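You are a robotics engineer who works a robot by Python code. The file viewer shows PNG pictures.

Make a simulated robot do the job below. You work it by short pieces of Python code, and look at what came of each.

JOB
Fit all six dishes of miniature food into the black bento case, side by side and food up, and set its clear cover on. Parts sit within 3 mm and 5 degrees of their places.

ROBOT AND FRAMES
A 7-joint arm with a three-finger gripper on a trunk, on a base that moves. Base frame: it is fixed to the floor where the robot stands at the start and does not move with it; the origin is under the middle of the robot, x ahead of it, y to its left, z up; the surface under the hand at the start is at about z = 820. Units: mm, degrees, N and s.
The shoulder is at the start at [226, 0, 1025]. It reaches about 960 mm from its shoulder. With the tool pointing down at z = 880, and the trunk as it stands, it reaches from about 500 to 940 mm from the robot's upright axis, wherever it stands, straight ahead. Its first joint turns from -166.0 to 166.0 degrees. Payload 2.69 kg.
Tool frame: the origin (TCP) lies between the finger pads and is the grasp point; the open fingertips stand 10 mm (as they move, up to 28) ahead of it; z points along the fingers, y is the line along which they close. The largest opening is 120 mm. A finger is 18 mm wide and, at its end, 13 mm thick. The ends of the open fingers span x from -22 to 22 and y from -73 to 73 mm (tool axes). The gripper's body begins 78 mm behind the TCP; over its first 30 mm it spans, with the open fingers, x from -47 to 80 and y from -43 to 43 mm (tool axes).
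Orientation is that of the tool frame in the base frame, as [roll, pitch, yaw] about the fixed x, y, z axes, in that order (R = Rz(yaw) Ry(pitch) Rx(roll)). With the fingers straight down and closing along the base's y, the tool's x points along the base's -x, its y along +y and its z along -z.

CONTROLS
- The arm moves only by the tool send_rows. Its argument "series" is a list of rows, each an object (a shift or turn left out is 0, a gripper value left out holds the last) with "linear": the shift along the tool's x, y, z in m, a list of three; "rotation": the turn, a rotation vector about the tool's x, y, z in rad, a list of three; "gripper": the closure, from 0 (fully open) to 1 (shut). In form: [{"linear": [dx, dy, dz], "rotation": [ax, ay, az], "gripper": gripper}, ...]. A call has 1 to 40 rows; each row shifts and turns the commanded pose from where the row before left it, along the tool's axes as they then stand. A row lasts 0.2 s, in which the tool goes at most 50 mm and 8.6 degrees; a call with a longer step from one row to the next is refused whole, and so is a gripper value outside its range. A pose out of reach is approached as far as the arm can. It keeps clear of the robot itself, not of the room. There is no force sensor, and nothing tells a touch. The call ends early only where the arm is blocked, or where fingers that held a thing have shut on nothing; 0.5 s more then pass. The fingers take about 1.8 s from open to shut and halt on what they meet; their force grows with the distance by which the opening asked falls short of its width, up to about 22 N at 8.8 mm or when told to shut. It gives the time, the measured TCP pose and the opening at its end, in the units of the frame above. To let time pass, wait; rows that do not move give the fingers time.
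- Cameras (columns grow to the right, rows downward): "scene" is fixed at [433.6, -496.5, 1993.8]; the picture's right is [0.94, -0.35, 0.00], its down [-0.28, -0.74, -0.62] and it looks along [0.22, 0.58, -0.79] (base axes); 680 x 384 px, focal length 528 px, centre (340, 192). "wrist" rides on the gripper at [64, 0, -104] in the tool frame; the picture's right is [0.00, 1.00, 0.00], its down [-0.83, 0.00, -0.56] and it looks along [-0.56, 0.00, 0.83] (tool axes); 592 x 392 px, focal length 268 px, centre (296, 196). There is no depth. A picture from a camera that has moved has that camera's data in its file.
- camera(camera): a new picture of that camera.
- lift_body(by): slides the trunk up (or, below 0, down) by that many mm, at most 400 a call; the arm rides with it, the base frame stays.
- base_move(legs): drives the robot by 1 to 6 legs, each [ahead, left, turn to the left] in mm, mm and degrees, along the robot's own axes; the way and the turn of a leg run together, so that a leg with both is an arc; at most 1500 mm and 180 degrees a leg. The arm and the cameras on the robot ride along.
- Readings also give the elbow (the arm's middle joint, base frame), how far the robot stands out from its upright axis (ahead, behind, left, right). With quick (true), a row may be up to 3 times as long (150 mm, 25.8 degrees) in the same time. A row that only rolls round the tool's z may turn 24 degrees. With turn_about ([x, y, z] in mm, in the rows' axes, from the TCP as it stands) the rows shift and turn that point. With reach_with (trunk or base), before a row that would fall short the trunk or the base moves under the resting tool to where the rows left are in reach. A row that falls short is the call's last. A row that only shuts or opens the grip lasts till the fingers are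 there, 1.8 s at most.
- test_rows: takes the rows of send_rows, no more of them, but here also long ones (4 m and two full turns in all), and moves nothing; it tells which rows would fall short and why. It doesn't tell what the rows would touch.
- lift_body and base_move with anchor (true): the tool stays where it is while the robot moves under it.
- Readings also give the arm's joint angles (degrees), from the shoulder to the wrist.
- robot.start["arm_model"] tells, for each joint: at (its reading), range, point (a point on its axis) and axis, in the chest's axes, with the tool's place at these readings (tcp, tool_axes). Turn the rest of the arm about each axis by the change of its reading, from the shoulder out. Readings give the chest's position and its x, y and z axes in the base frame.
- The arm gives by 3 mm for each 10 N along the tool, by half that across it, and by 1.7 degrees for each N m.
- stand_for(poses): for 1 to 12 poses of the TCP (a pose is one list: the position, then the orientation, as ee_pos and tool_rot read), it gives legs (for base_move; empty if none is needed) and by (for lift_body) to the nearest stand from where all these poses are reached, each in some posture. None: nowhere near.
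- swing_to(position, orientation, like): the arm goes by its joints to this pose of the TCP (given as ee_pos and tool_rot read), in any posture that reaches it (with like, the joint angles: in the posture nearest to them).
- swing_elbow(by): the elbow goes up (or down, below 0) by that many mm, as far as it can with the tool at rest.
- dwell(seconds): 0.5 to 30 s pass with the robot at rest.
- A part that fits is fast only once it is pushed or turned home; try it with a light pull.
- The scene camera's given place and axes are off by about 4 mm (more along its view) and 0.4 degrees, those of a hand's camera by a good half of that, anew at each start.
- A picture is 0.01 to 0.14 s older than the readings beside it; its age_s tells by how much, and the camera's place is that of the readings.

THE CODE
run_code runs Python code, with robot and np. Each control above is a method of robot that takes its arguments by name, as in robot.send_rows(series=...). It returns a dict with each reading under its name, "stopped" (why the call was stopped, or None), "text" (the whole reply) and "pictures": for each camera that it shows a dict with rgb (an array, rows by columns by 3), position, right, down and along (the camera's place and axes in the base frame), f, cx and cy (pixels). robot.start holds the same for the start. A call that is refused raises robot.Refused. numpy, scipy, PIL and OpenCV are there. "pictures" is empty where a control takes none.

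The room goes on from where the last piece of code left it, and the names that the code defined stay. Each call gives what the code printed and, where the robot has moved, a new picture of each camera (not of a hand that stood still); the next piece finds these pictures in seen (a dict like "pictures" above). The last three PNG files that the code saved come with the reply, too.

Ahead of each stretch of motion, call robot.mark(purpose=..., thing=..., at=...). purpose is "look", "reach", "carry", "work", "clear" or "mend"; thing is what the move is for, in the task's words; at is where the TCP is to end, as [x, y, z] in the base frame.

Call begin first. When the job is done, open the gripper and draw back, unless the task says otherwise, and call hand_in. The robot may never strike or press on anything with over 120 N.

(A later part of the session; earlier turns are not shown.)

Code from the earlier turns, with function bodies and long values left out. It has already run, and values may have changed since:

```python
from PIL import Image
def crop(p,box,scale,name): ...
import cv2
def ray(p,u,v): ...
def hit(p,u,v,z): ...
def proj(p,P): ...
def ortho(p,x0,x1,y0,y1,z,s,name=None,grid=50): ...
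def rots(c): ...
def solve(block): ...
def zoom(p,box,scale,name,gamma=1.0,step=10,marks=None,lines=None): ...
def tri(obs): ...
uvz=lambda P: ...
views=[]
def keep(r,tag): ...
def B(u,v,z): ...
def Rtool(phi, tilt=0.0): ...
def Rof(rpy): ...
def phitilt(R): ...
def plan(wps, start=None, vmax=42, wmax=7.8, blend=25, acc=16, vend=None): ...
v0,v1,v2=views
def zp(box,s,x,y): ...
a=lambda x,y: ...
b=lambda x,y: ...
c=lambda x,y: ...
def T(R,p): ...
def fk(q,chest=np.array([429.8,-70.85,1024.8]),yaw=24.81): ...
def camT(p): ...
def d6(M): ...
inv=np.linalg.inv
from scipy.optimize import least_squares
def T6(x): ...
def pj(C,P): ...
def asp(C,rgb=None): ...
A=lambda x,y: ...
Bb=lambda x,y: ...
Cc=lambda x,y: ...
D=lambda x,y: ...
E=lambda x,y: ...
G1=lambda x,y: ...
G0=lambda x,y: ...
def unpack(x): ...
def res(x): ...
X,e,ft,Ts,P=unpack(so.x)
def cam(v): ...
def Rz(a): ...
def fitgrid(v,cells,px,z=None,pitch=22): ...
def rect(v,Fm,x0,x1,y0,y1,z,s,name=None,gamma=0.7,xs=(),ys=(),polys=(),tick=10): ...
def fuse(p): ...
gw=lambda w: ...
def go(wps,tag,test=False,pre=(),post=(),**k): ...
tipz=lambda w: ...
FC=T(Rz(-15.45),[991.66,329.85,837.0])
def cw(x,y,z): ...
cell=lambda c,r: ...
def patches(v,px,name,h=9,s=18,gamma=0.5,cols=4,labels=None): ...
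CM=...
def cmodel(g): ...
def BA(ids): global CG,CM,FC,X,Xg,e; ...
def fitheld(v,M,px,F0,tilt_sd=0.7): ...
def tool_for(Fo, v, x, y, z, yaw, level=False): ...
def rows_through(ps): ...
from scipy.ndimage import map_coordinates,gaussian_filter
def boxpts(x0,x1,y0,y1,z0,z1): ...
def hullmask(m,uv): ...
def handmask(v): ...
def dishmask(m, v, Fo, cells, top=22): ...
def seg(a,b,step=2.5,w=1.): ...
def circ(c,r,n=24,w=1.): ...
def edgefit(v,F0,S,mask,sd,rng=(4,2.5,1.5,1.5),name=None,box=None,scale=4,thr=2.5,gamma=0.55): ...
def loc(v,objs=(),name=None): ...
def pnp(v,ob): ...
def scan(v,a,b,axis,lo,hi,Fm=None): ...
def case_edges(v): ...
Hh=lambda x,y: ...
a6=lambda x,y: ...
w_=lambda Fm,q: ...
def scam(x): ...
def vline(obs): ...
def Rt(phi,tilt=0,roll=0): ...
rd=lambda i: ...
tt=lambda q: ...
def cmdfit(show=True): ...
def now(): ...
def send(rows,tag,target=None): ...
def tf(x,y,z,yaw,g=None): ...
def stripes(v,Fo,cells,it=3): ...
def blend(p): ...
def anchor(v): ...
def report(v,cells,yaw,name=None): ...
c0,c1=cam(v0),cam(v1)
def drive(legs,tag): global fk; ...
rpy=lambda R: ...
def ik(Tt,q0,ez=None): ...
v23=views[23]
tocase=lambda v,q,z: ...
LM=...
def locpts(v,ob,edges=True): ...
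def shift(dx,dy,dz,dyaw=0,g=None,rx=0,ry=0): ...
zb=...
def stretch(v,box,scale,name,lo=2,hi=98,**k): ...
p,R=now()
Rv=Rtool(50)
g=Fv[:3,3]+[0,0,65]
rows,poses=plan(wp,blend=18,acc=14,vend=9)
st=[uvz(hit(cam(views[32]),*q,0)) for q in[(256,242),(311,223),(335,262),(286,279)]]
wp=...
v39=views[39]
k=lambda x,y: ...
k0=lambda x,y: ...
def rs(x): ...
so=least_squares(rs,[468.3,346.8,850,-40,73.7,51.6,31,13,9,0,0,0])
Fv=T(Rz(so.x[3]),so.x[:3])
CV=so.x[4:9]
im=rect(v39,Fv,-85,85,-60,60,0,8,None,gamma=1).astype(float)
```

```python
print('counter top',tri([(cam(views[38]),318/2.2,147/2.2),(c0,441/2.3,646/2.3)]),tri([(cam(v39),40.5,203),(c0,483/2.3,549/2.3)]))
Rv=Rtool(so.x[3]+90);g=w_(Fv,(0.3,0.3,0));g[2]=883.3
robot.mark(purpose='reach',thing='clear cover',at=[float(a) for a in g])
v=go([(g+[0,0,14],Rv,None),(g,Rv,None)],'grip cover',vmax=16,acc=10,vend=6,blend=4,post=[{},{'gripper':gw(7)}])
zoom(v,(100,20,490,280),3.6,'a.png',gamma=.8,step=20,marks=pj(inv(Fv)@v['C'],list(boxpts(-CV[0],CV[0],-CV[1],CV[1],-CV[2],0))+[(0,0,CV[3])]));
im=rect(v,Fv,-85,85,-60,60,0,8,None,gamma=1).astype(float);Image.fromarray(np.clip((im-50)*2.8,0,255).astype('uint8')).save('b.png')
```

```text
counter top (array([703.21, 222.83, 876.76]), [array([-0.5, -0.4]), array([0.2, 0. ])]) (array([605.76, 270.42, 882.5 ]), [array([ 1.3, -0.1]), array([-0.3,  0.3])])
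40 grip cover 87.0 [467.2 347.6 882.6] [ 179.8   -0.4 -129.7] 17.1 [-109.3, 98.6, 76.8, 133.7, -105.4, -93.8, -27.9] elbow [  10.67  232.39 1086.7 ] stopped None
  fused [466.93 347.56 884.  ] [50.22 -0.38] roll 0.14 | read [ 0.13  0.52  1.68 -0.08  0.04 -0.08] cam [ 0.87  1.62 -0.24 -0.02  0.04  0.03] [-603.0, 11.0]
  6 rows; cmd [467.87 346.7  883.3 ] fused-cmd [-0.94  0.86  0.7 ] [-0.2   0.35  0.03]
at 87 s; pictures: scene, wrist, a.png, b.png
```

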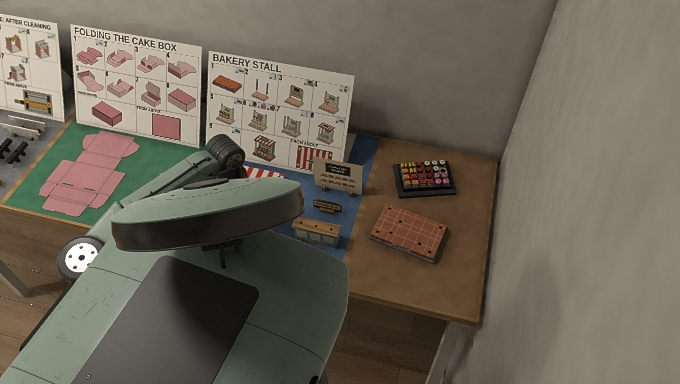

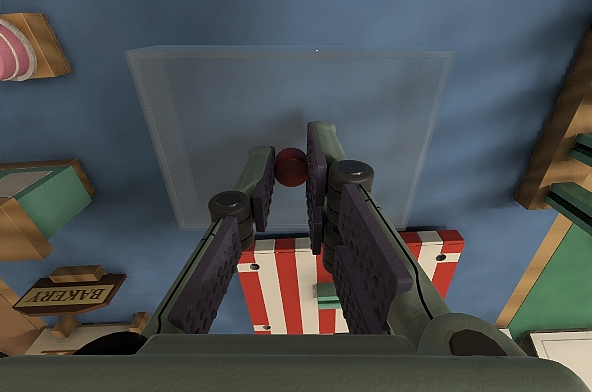

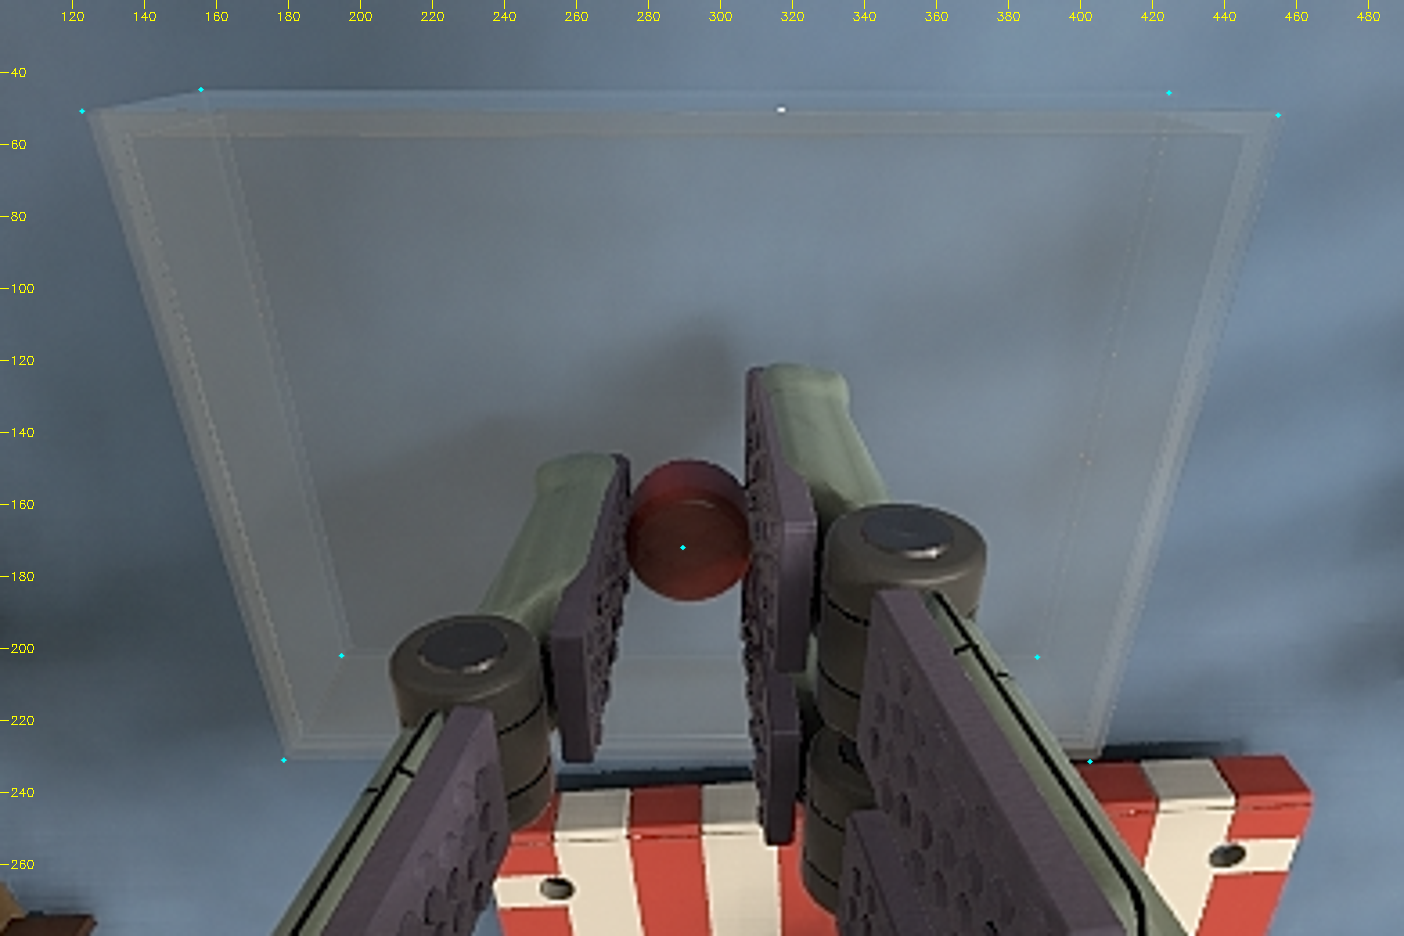

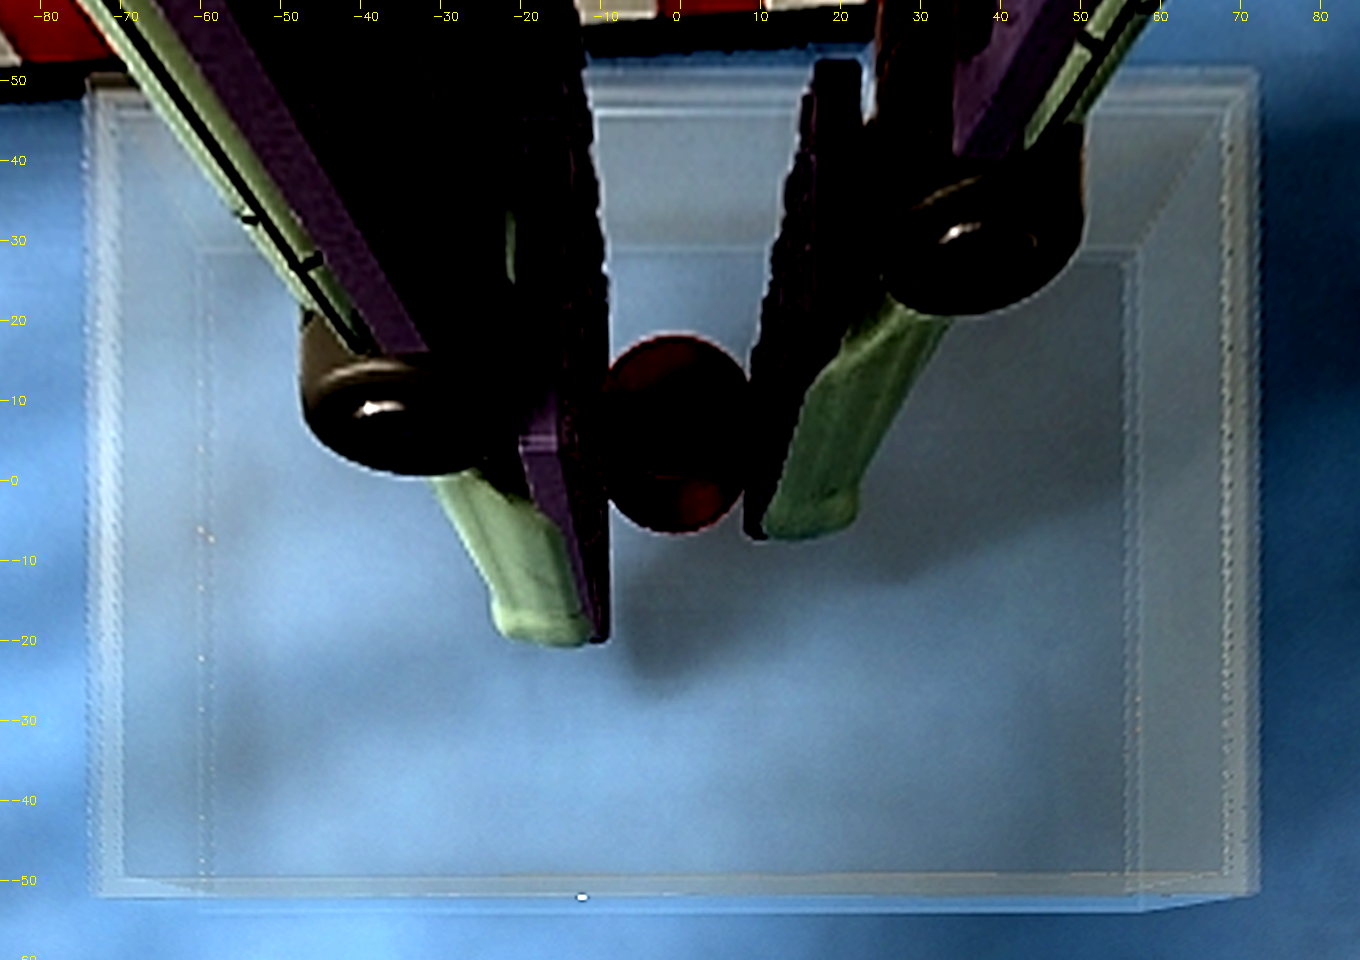

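```python
v40=views[40];Fo=Fv@T(Rz(0.25),[-0.95,-0.2,-0.4]);inhand=inv(v40['T'])@Fo;print(inhand[:3,3])
anchor(v40);p,R=now()
mid=tf(0,0,100,-5)
wp=[(p+[0,0,92],R,None),(B(565,630,978),mid[1],None),tf(0.8,-0.3,85,0),tf(0.8,-0.3,45,0)]
rows,poses=plan(wp,blend=16,acc=12,vend=7,vmax=38)
for (p_,R_),r_ in zip(poses,rows):
    c_=np.array([uvz(w_(T(R_,p_)@inhand,q)) for q in boxpts(-74,74,-52,52,-33,-33)]);print(uvz(p_),c_.min(0),c_.max(0))
t=robot.test_rows(series=rows)['text'];print(t)
```

```text
[ 0.35  0.42 31.37]
[176.5  554.78 891.99] [ 98.67 497.47 827.63] [253.27 611.1  827.63]
[176.5  554.78 912.08] [ 98.67 497.47 847.71] [253.27 611.1  847.71]
[176.5  554.78 943.98] [ 98.67 497.47 879.62] [253.27 611.1  879.62]
[183.81 556.2  973.99] [106.28 499.32 909.62] [260.29 612.07 909.62]
[218.78 562.97 975.97] [142.72 508.21 911.6 ] [293.83 616.69 911.6 ]
[255.49 570.08 976.18] [180.97 517.5  911.82] [329.03 621.59 911.82]
[292.2  577.18 976.4 ] [216.1  522.3  912.03] [367.35 630.97 912.03]
[328.91 584.29 976.61] [251.32 527.16 912.25] [405.59 640.3  912.25]
[365.62 591.4  976.83] [286.61 532.08 912.46] [443.75 649.57 912.46]
[402.33 598.51 977.04] [321.97 537.05 912.68] [481.84 658.78 912.68]
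[439.04 605.61 977.26] [357.42 542.08 912.9 ] [519.85 667.94 912.9 ]
[475.75 612.72 977.48] [392.94 547.18 913.11] [557.79 677.03 913.11]
[512.45 619.83 977.69] [428.55 552.34 913.33] [595.64 686.06 913.33]
[549.16 626.93 977.91] [464.23 557.56 913.54] [633.41 695.03 913.54]
[569.62 650.61 975.63] [484.03 579.96 911.27] [654.56 719.96 911.27]
[577.75 686.85 971.47] [491.74 615.37 907.11] [663.13 757.02 907.11]
[585.88 723.08 967.31] [499.46 650.79 902.94] [671.68 794.07 902.94]
[594.01 759.32 963.14] [507.21 686.23 898.78] [680.21 831.1  898.78]
[602.14 795.56 958.98] [514.97 721.68 894.62] [688.72 868.12 894.62]
[609.17 826.94 955.38] [521.7  752.39 891.01] [696.08 900.15 891.01]
[613.22 844.95 946.41] [525.58 770.03 882.04] [700.3  918.54 882.04]
[613.66 846.94 929.62] [526.01 771.98 865.26] [700.76 920.57 865.26]
[613.66 846.94 917.9 ] [526.01 771.98 853.54] [700.76 920.57 853.54]
[613.66 846.94 913.08] [526.01 771.98 848.71] [700.76 920.57 848.71]
every row is in reach
at 87 s; pictures: scene, wrist
```

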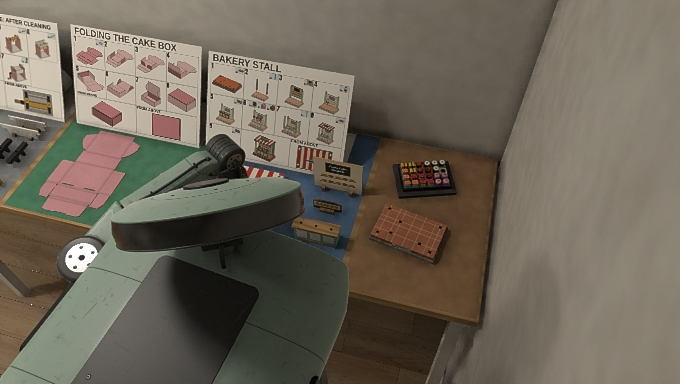

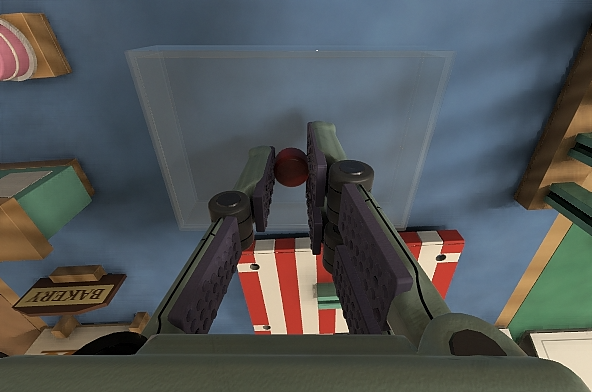

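```python
robot.mark(purpose='carry',thing='clear cover',at=[float(a) for a in tf(0,0,28,0)[0]])
v=send(rows,'cover over case')
loc(v);print('vis-cmd',v['T'][:3,3]-v['cmd'][:3,3],'held',d6(inv(FC)@v['T']@inhand))
cb=list(boxpts(-73.6,73.6,-51.8,51.8,-33,0))
zoom(v,(100,20,490,280),3.6,'a.png',gamma=.7,step=20,marks=list(pj(inv(inhand)@X,cb)))
zt=(inv(FC)@v['T']@inhand)[2,3]
rect(v,FC,-88,88,-64,64,zt,8,'b.png',gamma=0.7,xs=(-73.6,73.6),ys=(-51.8,51.8));
rect(v,FC,-88,88,-64,64,8.4,8,'c.png',gamma=0.7);
```

```text
41 cover over case 92.2 [993.7 333.1 912.3] [ 179.7   -0.4 -105.6] 17.1 [-18.5, 103.6, 90.0, 69.7, -103.1, -95.0, -77.9] elbow [ 328.7  626.6 1111.5] stopped None
  fused [992.95 331.43 913.03] [74.36 -0.37] roll 0.24 | read [-1.9   0.44  1.07 -0.04  0.02 -0.07] cam [ 0.92  1.72  0.32  0.08 -0.02 -0.04] [-603.0, 11.0]
  24 rows; cmd [992.8  329.   913.08] fused-cmd [ 0.15  2.43 -0.05] [-0.    0.11  0.18]
  edgefit [ 1.42 -1.8  -0.89 -0.05 -0.01 -0.2 ] n 205 med|r| 0.24
  tcp [991.98 332.5  913.95]
vis-cmd [-0.82  3.5   0.87] held [-0.98  2.86 45.87  0.02  0.11  0.37]
at 92 s; pictures: scene, wrist, a.png, b.png, c.png
```

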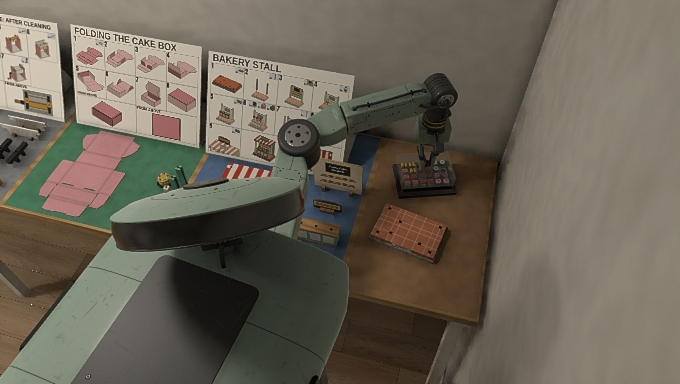

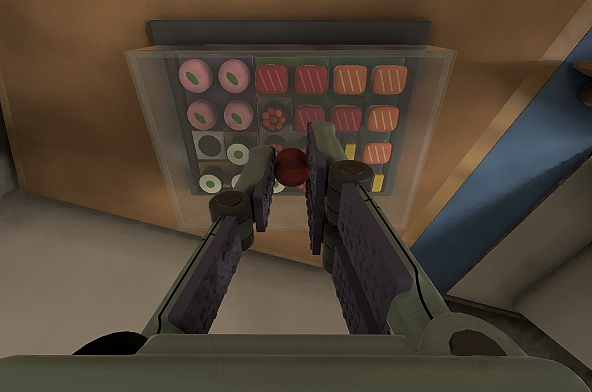

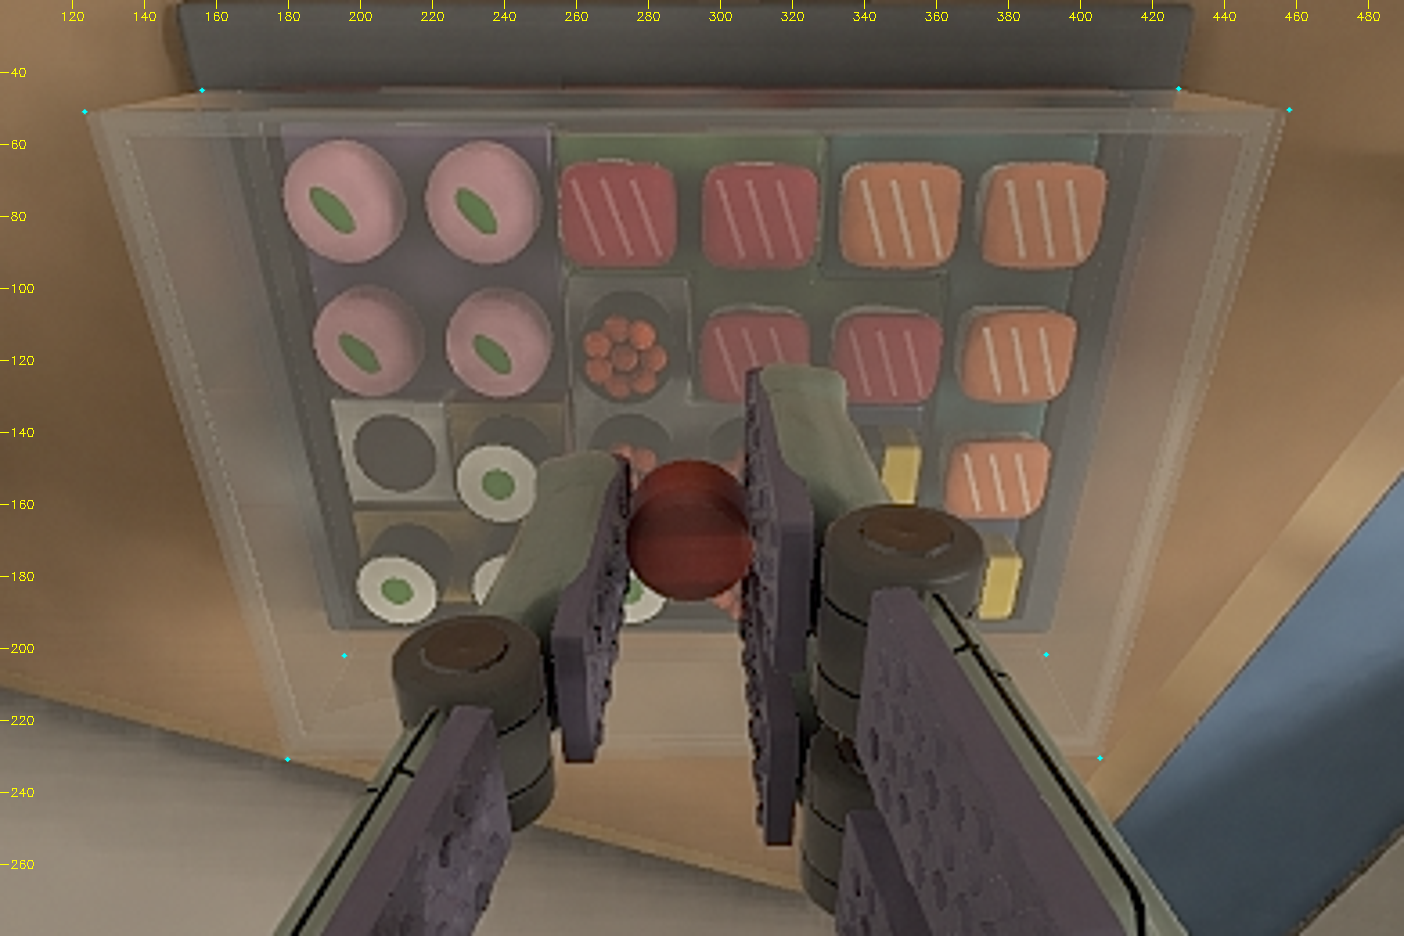

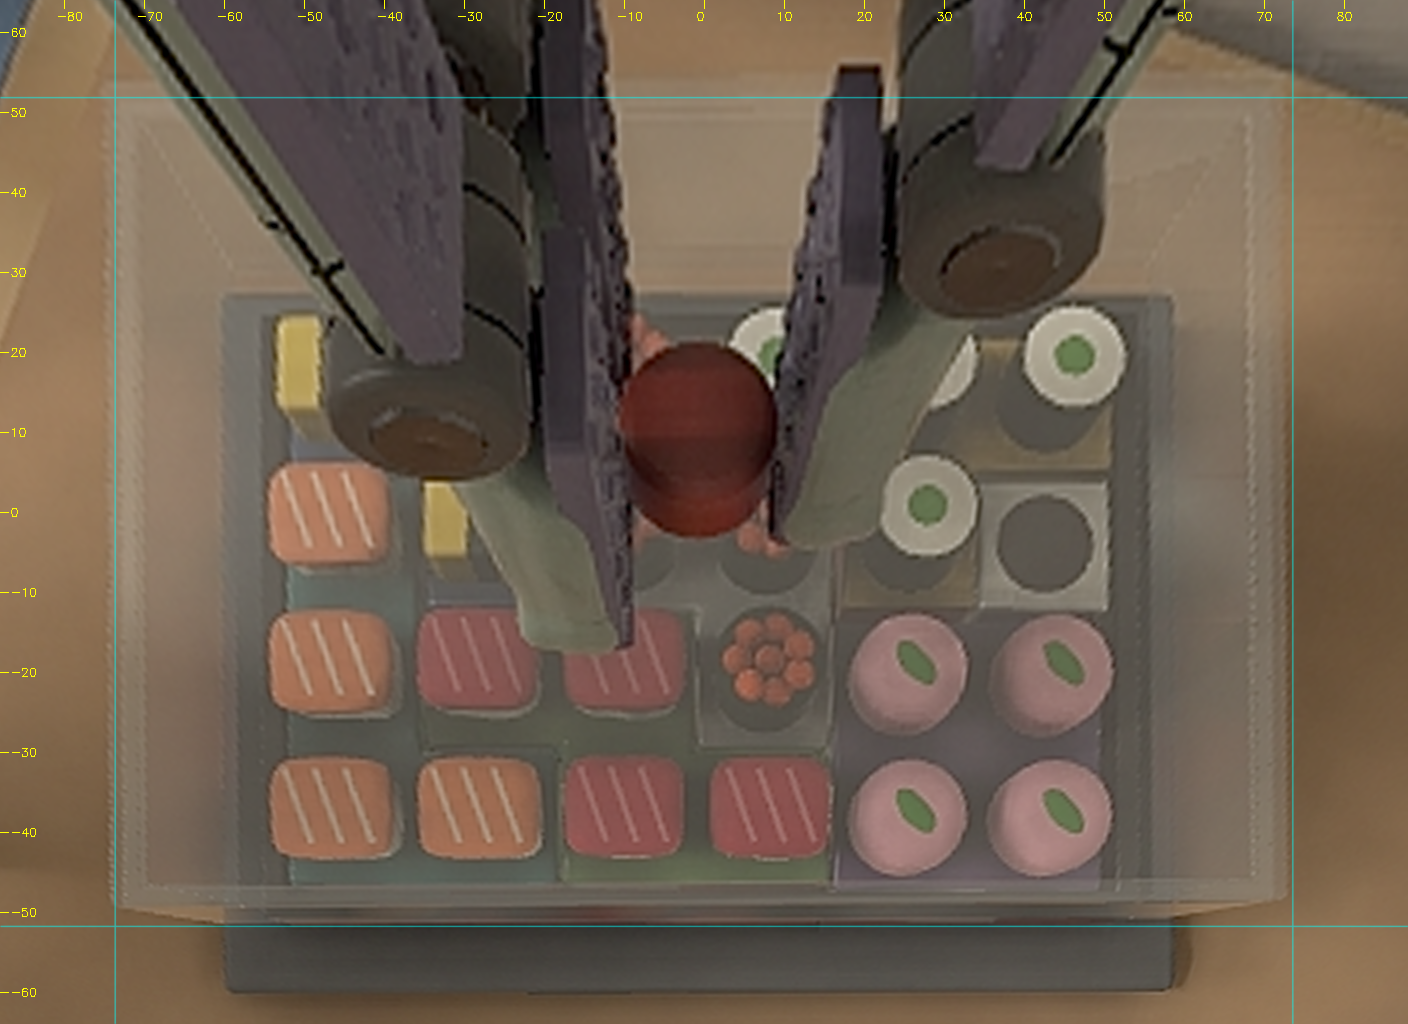

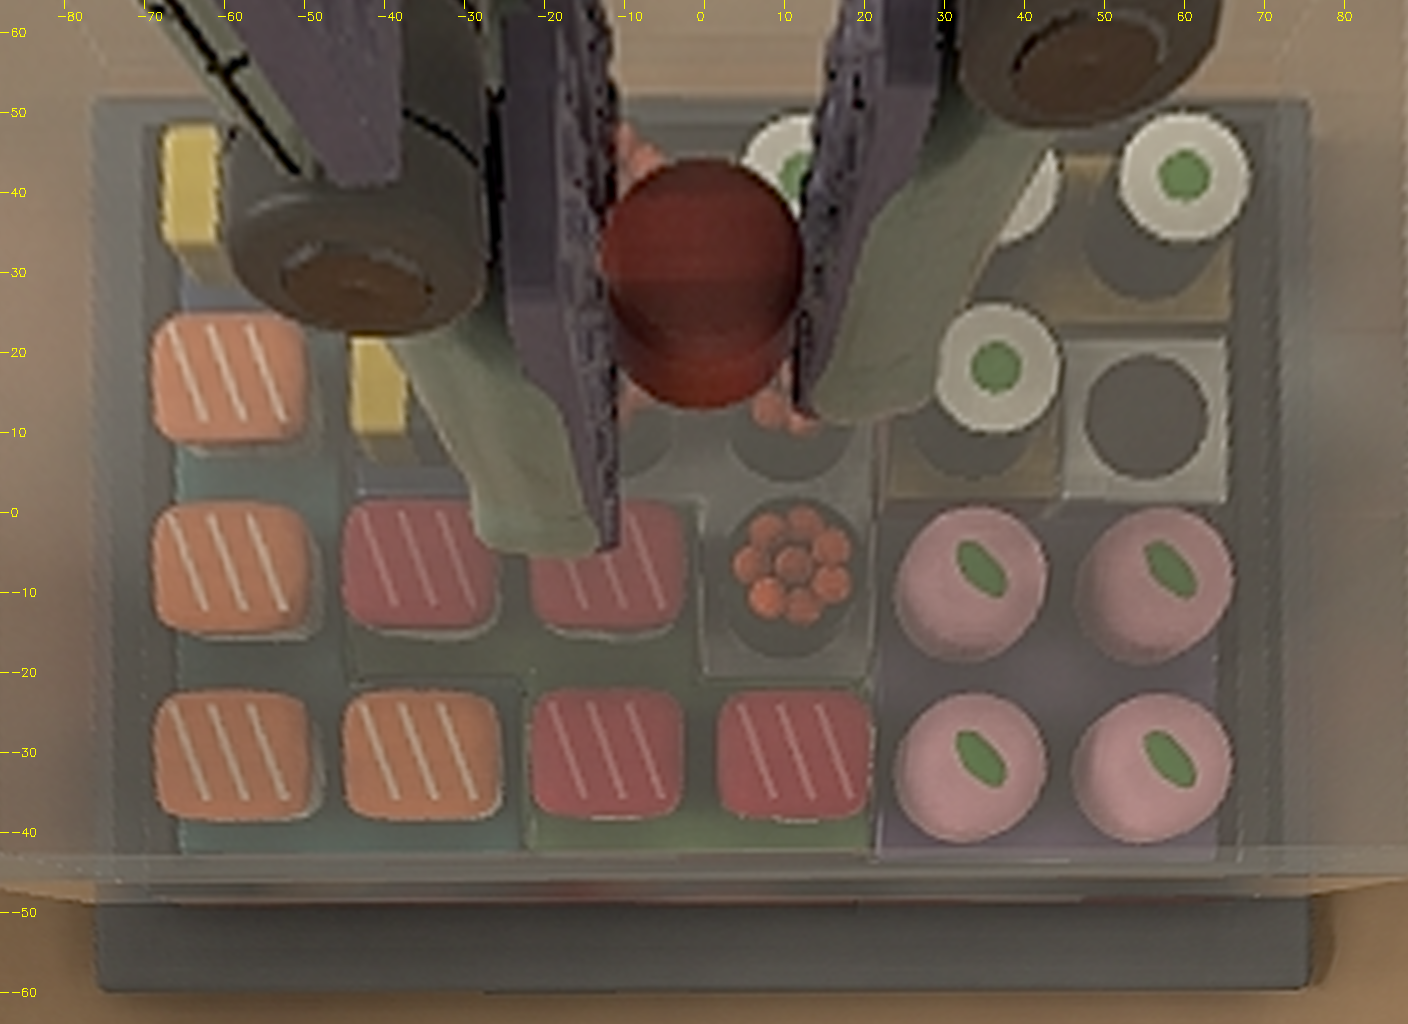

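```python
v41=views[41];k=lambda x,y:zp((100,20),3.6,x,y)
LM.update(soy=np.array(CM['soy']),sA=np.array([-55.1,11.3,21.2]),sB=np.array([-55.1,-10.7,21.2]),sC=np.array([-55.1,-32.7,21.2]),sD=np.array([-33.1,-32.7,21.2]))
for n,q in dict(sA=(816,259),sB=(610,259),sC=(405,259),sD=(416,462)).items():LM[n]=tocase(v23,zp((170,10),4.2,*q),21.2)
print({n:LM[n] for n in('sA','sB','sC','sD')})
ob=dict(soy=k(394,453),sA=k(1001,484),sB=k(1020,361),sC=k(1047,218),sD=k(903,218),t20=k(760,217),t30=k(617,217),t11=k(890,362))
for n in ob:print(n,tocase(v41,ob[n],LM[n][2])-LM[n])
import matplotlib;matplotlib.use('Agg');import matplotlib.pyplot as plt
def prof(v,a,b,axis,lo,hi):
    img=np.asarray(v['rgb']);d=np.arange(lo,hi,.05);P=np.linspace(a,b,60)[:,None]+d[None,:,None]*np.eye(3)[axis]
    q=pj(inv(FC)@v['C'],P)-.5;return a[axis]+d,np.stack([map_coordinates(img[...,c],[q[...,1],q[...,0]],order=1,mode='nearest') for c in range(3)],-1).mean(0)
fig,ax=plt.subplots(4,3,figsize=(15,11));ax=ax.ravel();zb=zt-33
L_=[('top left',(-73,-40,zt),(-73,0,zt),0),('top right',(73,-40,zt),(73,0,zt),0),('top near',(-25,-49,zt),(25,-49,zt),1),('top far',(-8,53,zt),(12,53,zt),1),
('bot left',(-73,10,zb),(-73,25,zb),0),('bot right',(73,10,zb),(73,25,zb),0),('bot near',(-25,-49,zb),(25,-49,zb),1),('bot far',(-8,53,zb),(10,53,zb),1),
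('rim left',(-70,-35,8.4),(-70,0,8.4),0),('rim right',(70,-35,8.4),(70,0,8.4),0),('plinth near',(-50,-60,-4.4),(50,-60,-4.4),1),('plinth far',(-8,60,-4.4),(8,60,-4.4),1)]
for a_,(n,a,b,i) in zip(ax,L_):
    d,pr=prof(v41,a,b,i,-6,6)
    for c,col in enumerate('rgb'):a_.plot(d,pr[:,c]-pr[:,c].mean(),col)
    a_.set_title(n);a_.set_xticks(np.arange(round(d[0]),d[-1],1));a_.grid()
plt.tight_layout();plt.savefig('a.png',dpi=90)
```

```text
{'sA': array([-55.49,  11.58,  21.2 ]), 'sB': array([-55.43, -10.42,  21.2 ]), 'sC': array([-55.37, -32.28,  21.2 ]), 'sD': array([-33.51, -32.24,  21.2 ])}
soy [ 0.28  0.32 -0.  ]
sA [-0.47  0.08  0.  ]
sB [ 0.16 -0.06  0.  ]
sC [ 0.04 -0.31  0.  ]
sD [ 0.23 -0.24  0.  ]
t20 [-0.02 -0.41  0.  ]
t30 [-0.09 -0.11  0.  ]
t11 [-0.54 -0.17  0.  ]
Traceback (most recent call last):
  File "code64", line 8, in <module>
    import matplotlib;matplotlib.use('Agg');import matplotlib.pyplot as plt
    ^^^^^^^^^^^^^^^^^
ModuleNotFoundError: No module named 'matplotlib'
at 92 s; pictures: none, as the robot has not moved
```

```python
def prof(v,a,b,axis,lo,hi):
    img=np.asarray(v['rgb']);d=np.arange(lo,hi,.05);P=np.linspace(a,b,60)[:,None]+d[None,:,None]*np.eye(3)[axis]
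    q=pj(inv(FC)@v['C'],P)-.5;return a[axis]+d,np.stack([map_coordinates(img[...,c],[q[...,1],q[...,0]],order=1,mode='nearest') for c in range(3)],-1).mean(0)
def plots(v,L_,name):
    tiles=[]
    for n,a,b,i in L_:
        d,pr=prof(v,a,b,i,-6,6);pr=pr-pr.mean(0);t=np.full((250,480,3),255,'uint8')
        for x in range(int(np.ceil(d[0])),int(d[-1])+1):
            c=int((x-d[0])*40);cv2.line(t,(c,20),(c,230),(210,210,210),1);cv2.putText(t,str(x),(c-12,244),0,.38,(0,0,0),1)
        for c,col in enumerate([(255,0,0),(0,160,0),(0,0,255)]):cv2.polylines(t,[np.c_[(d-d[0])*40,125-pr[:,c]/abs(pr).max()*100].astype('int32')],False,col,1,cv2.LINE_AA)
        cv2.putText(t,n,(5,14),0,.5,(0,0,0),1);tiles.append(t)
    Image.fromarray(np.vstack([np.hstack(tiles[i:i+3]) for i in range(0,len(tiles),3)])).save(name)
zb=zt-33
L_=[('top left',(-73,-40,zt),(-73,0,zt),0),('top right',(73,-40,zt),(73,0,zt),0),('top near',(-25,-49,zt),(25,-49,zt),1),('top far',(-8,53,zt),(12,53,zt),1),
('bot left',(-73,10,zb),(-73,25,zb),0),('bot right',(73,10,zb),(73,25,zb),0),('bot near',(-25,-49,zb),(25,-49,zb),1),('bot far',(-8,53,zb),(10,53,zb),1),
('rim left',(-70,-35,8.4),(-70,0,8.4),0),('rim right',(70,-35,8.4),(70,0,8.4),0),('plinth near',(-50,-60,-4.4),(50,-60,-4.4),1),('plinth far',(-8,60,-4.4),(8,60,-4.4),1)]
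plots(v41,L_,'a.png')
```

```text
at 92 s; pictures: a.png
```

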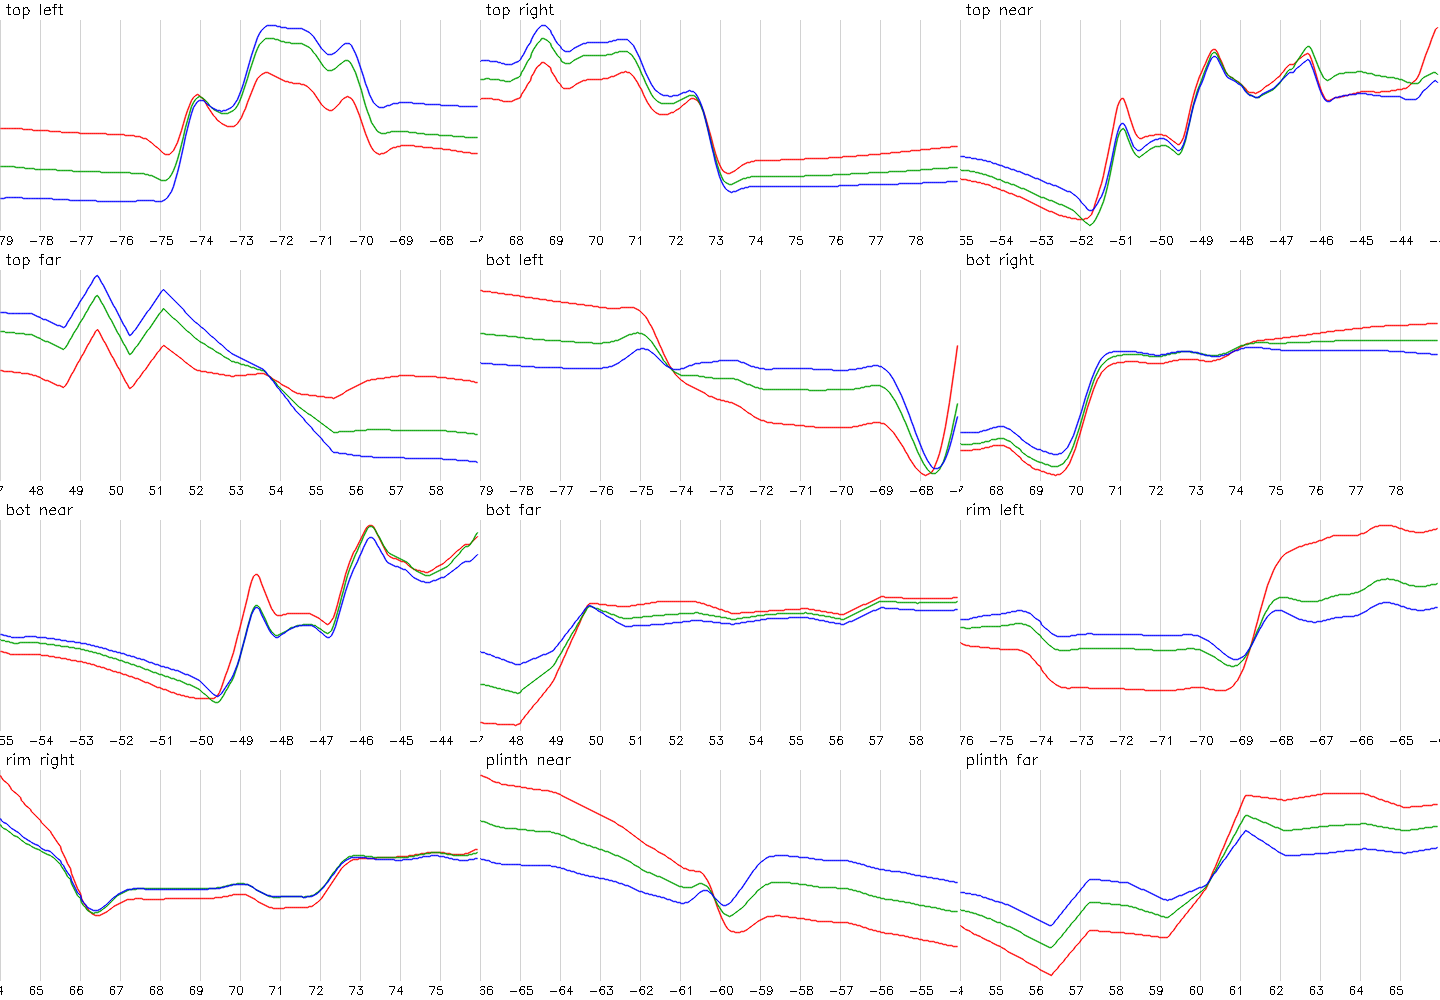

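```python
ps=[shift(0.8,-2.6,dz,-0.3) for dz in(-0.7,-2.5,-5.5,-8.5)]
robot.mark(purpose='carry',thing='clear cover',at=[float(a) for a in shift(0.8,-2.6,-17)[0]])
v=send(rows_through(ps),'cover entering')
loc(v);print('vis-cmd',v['T'][:3,3]-v['cmd'][:3,3],'held',d6(inv(FC)@v['T']@inhand))
zoom(v,(100,20,490,280),3.6,'a.png',gamma=.7,step=20,marks=list(pj(inv(inhand)@X,cb)))
zt=(inv(FC)@v['T']@inhand)[2,3]
rect(v,FC,-88,88,-64,64,zt,8,'b.png',gamma=0.7,xs=(-73.6,73.6),ys=(-51.8,51.8));
```

```text
42 cover entering 93.4 [992.5 328.9 905.2] [ 179.8   -0.4 -105.6] 17.1 [-18.7, 103.9, 91.2, 70.7, -103.8, -93.7, -78.4] elbow [ 328.7  626.6 1111.5] stopped None
  fused [992.92 327.93 905.91] [74.33 -0.35] roll 0.18 | read [-0.48  1.16  2.06 -0.    0.08 -0.1 ] cam [ 1.24  0.68  2.5   0.05  0.04 -0.03] [-603.0, 11.0]
  4 rows; cmd [992.87 326.28 904.58] fused-cmd [0.05 1.65 1.33] [0.01 0.05 0.46]
  edgefit [ 1.67 -1.68 -0.81 -0.04 -0.02 -0.13] n 196 med|r| 0.16
  tcp [991.75 329.28 906.19]
vis-cmd [-1.12  3.    1.61] held [-0.32 -0.3  38.11  0.03  0.07  0.24]
at 93 s; pictures: scene, wrist, a.png, b.png
```

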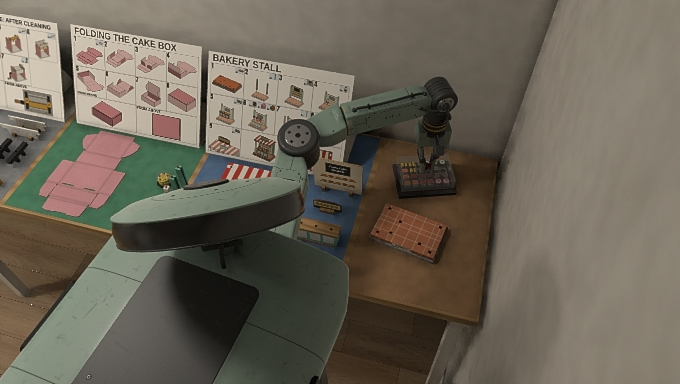

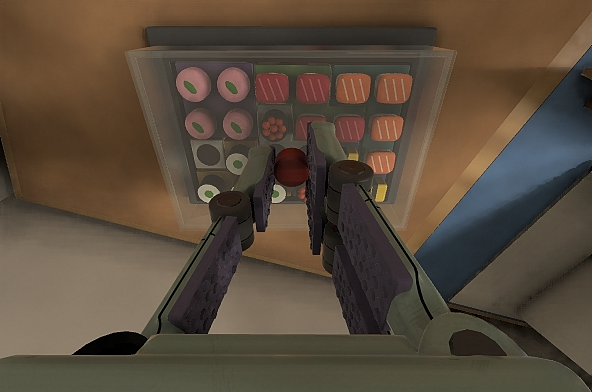

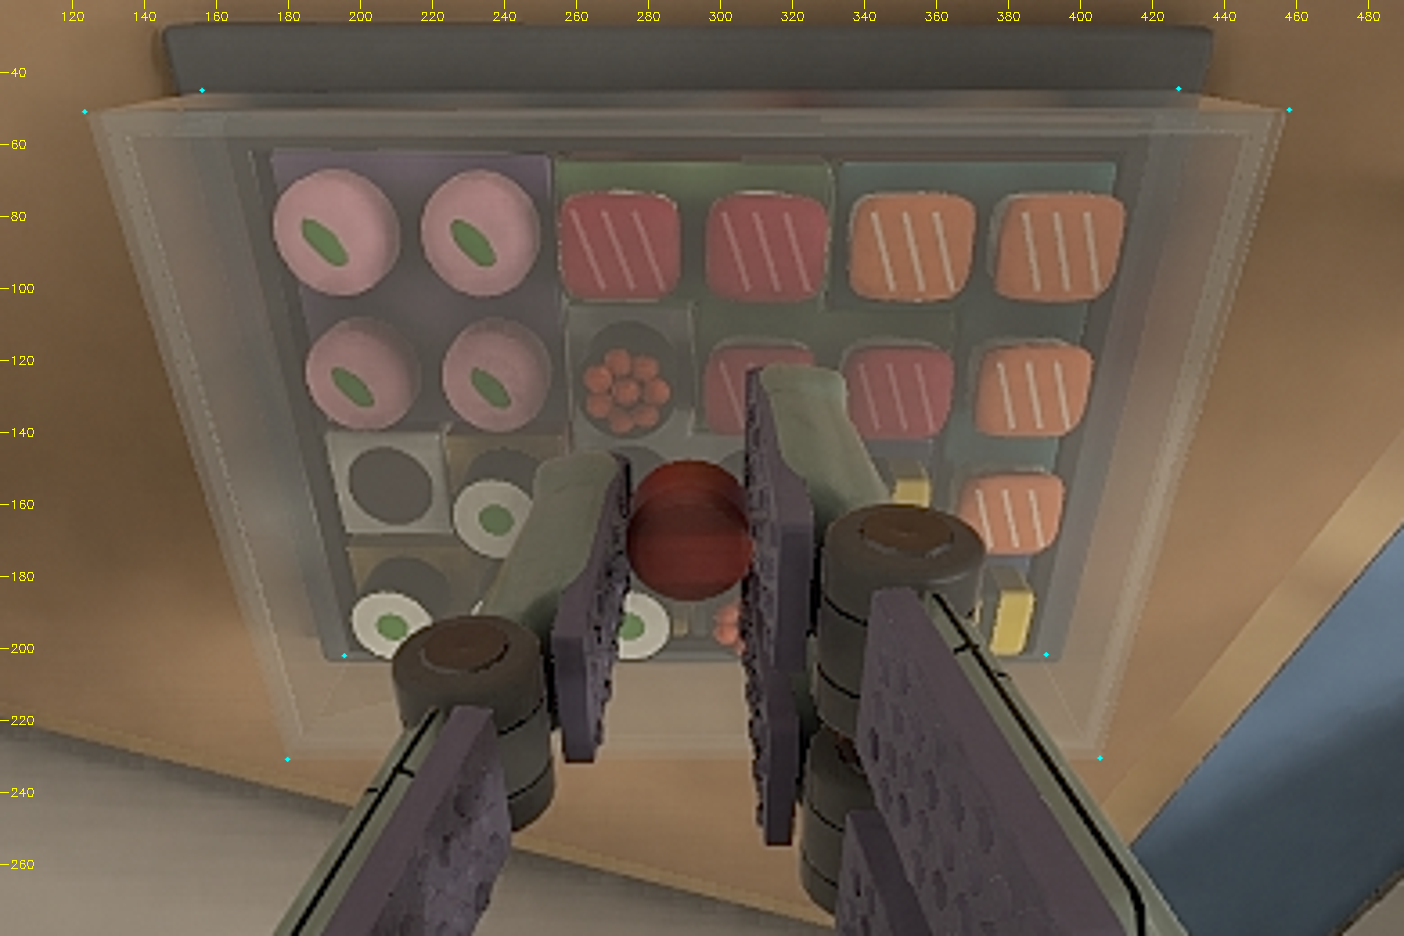

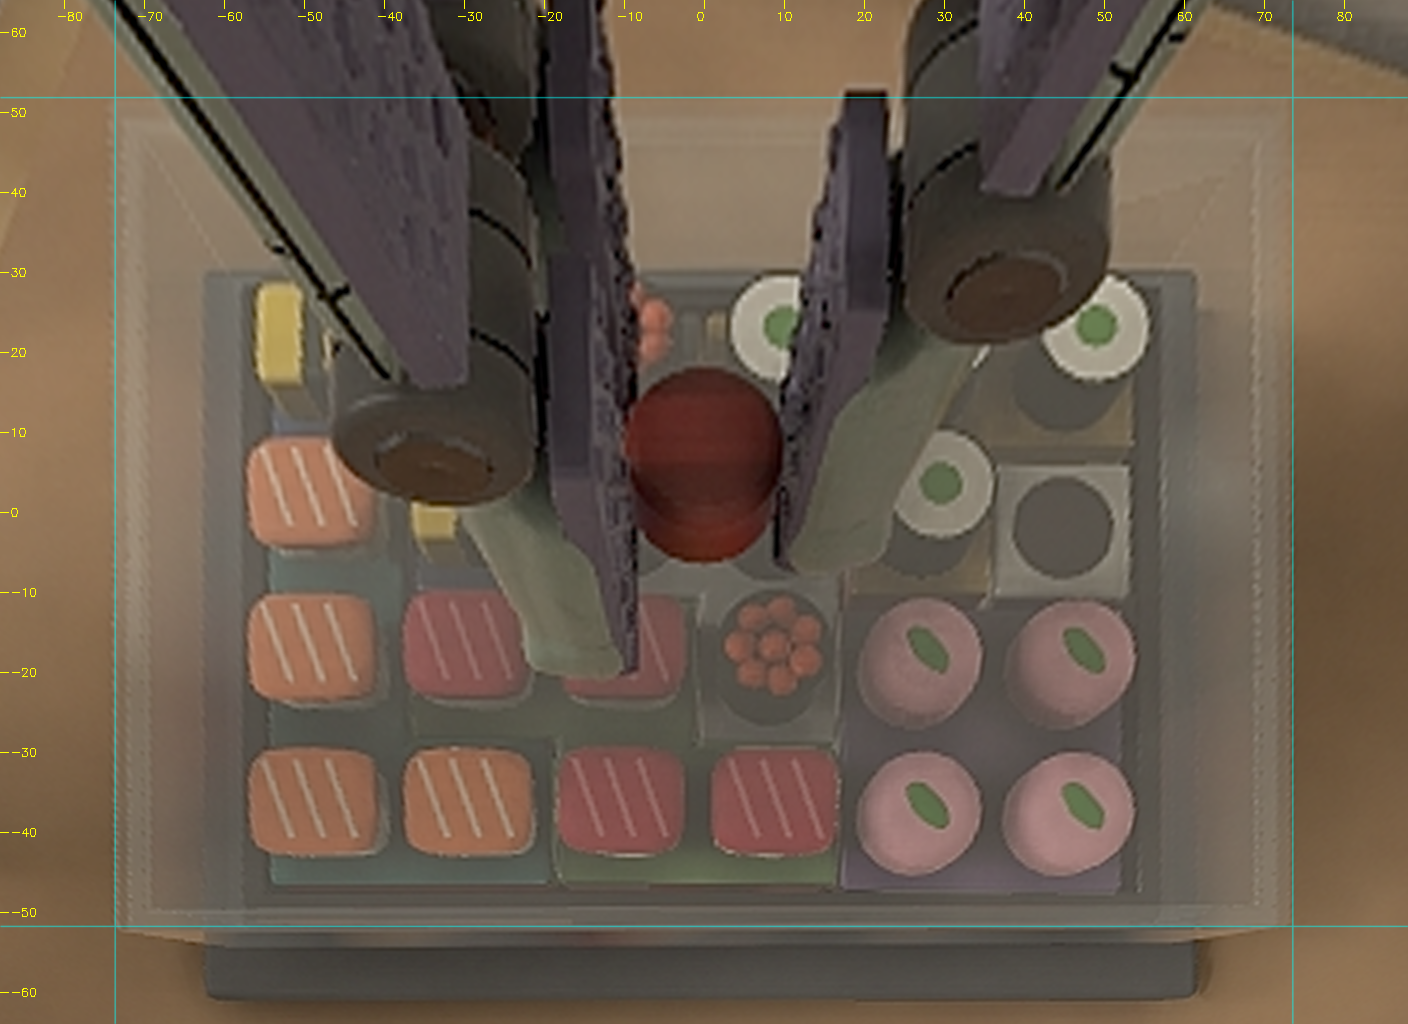

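```python
ps=[shift(0.2,0.3,dz,-0.1) for dz in(-3,-7,-9.5,-11.3)]
robot.mark(purpose='work',thing='clear cover',at=[float(a) for a in ps[-1][0]])
v=send(rows_through(ps),'cover down')
loc(v);print('vis-cmd',v['T'][:3,3]-v['cmd'][:3,3],'held',d6(inv(FC)@v['T']@inhand))
zoom(v,(100,20,490,280),3.6,'a.png',gamma=.7,step=20,marks=list(pj(inv(inhand)@X,cb)))
```

```text
43 cover down 94.4 [992.8 329.  896.1] [ 179.7   -0.5 -105.7] 17.1 [-18.7, 103.0, 91.5, 70.9, -103.1, -93.1, -78.5] elbow [ 325.72  632.46 1106.4 ] stopped None
  fused [993.15 328.38 896.59] [74.29 -0.39] roll 0.17 | read [ 0.14  1.5   1.18 -0.1   0.13  0.02] cam [ 1.71  1.86  1.2   0.14 -0.04  0.05] [-603.0, 11.0]
  4 rows; cmd [993.15 326.51 893.28] fused-cmd [0.   1.87 3.31] [-0.03  0.05  0.52]
  edgefit [-0.53 -1.49  2.    0.01  0.   -0.09] n 154 med|r| 0.14
  tcp [994.06 328.94 893.27]
vis-cmd [ 0.91  2.42 -0.01] held [ 2.01 -0.05 25.19 -0.05  0.04  0.16]
at 94 s; pictures: scene, wrist, a.png
```

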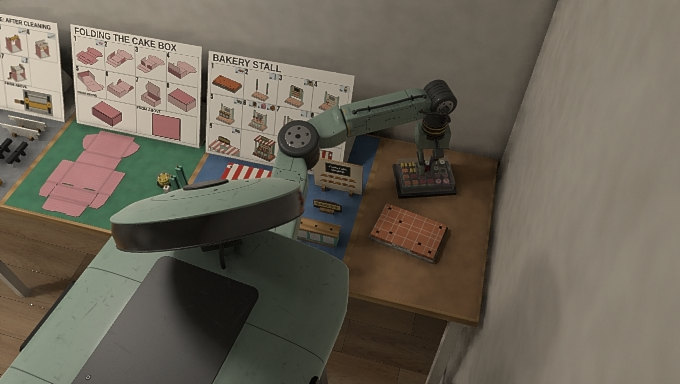

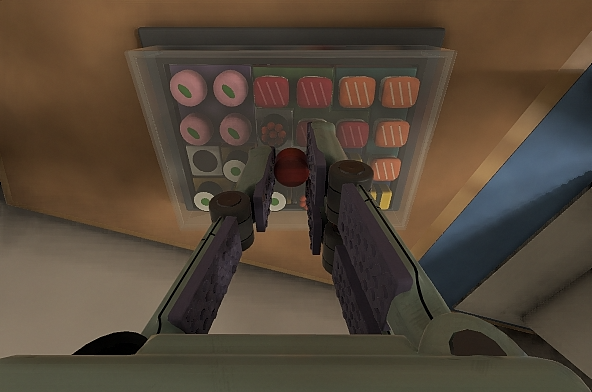

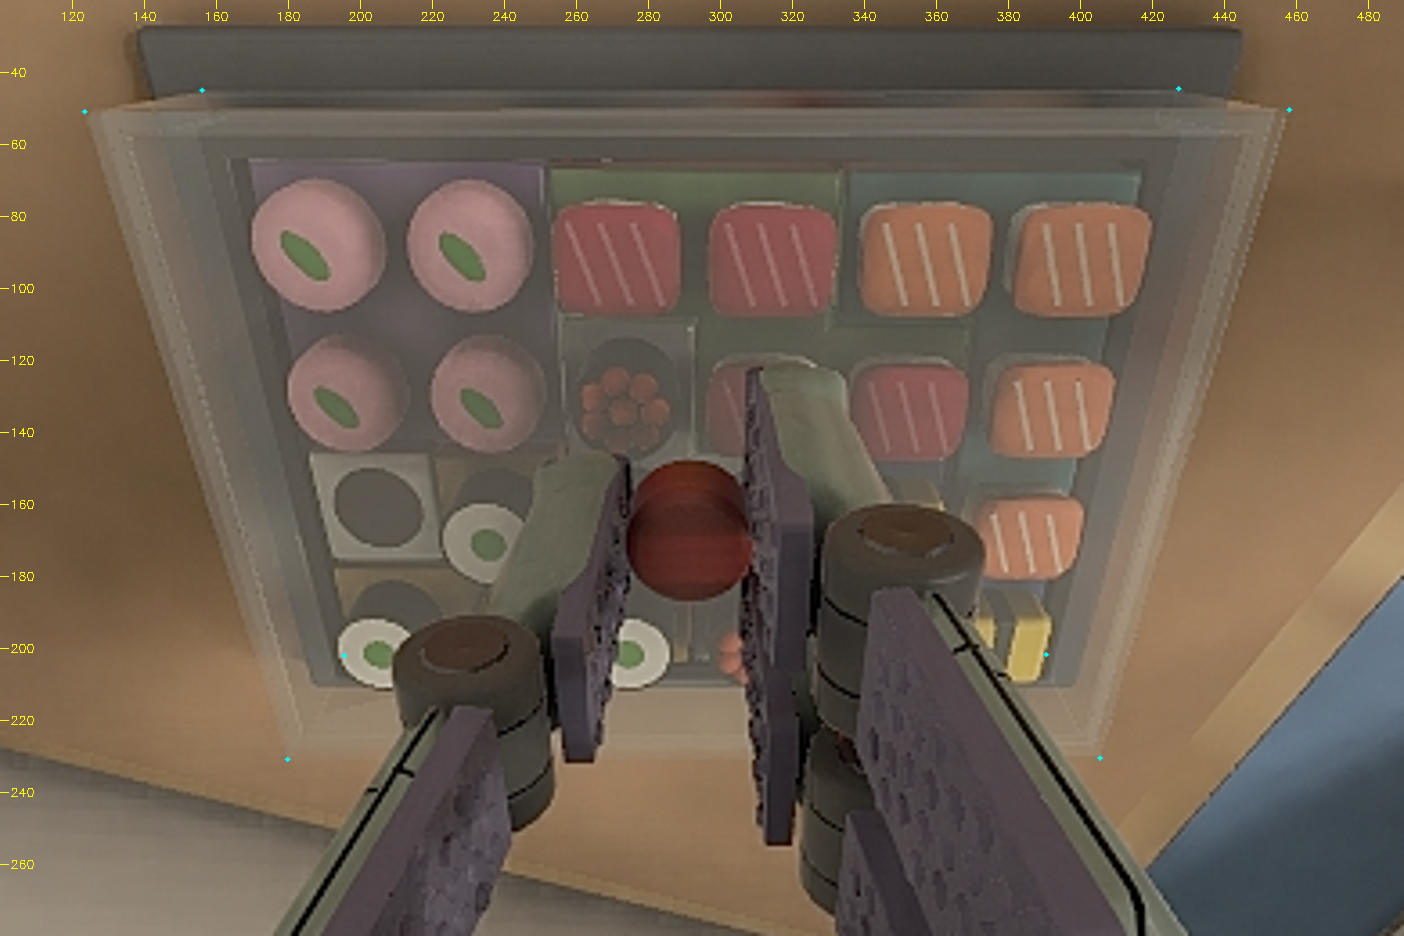

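```python
v43=views[43];k=lambda x,y:zp((100,20),3.6,x,y)
def locfree(v,ob):
    P=np.array([LM[n] for n in ob]);px=np.array(list(ob.values()));C0=v['T1']@X
    so=least_squares(lambda x:np.r_[((pj(inv(FC@T6(x))@C0,P)-px)/.4).ravel(),x/[3,3,3,.1,.1,.3]],np.zeros(6))
    v['C']=FC@inv(FC@T6(so.x))@C0;v['T']=v['C']@inv(X);print(so.x,so.fun[:-6]*.4,v['T'][:3,3])
locfree(v43,dict(soy=k(378,507),sA=k(1028,543),sB=k(1050,415),sC=k(1083,265),sD=k(928,264),t20=k(772,263),t30=k(616,263),t11=k(909,416)))
print('cover top in case frame',d6(inv(FC)@v43['T']@inhand),'ledge z',CG[7],'cover height ~33')
```

```text
[ 1.57 -1.4  -2.1   0.04 -0.03 -0.17] [ 0.17 -0.45 -0.31 -0.32  0.87 -0.23  0.23 -0.06  0.12  0.18 -0.31  0.61 -0.36  0.09 -0.37  0.05] [992.06 329.44 897.37]
cover top in case frame [-0.07 -0.13 29.29 -0.08  0.07  0.24] ledge z -4.433368203135638 cover height ~33
at 94 s; pictures: none, as the robot has not moved
```

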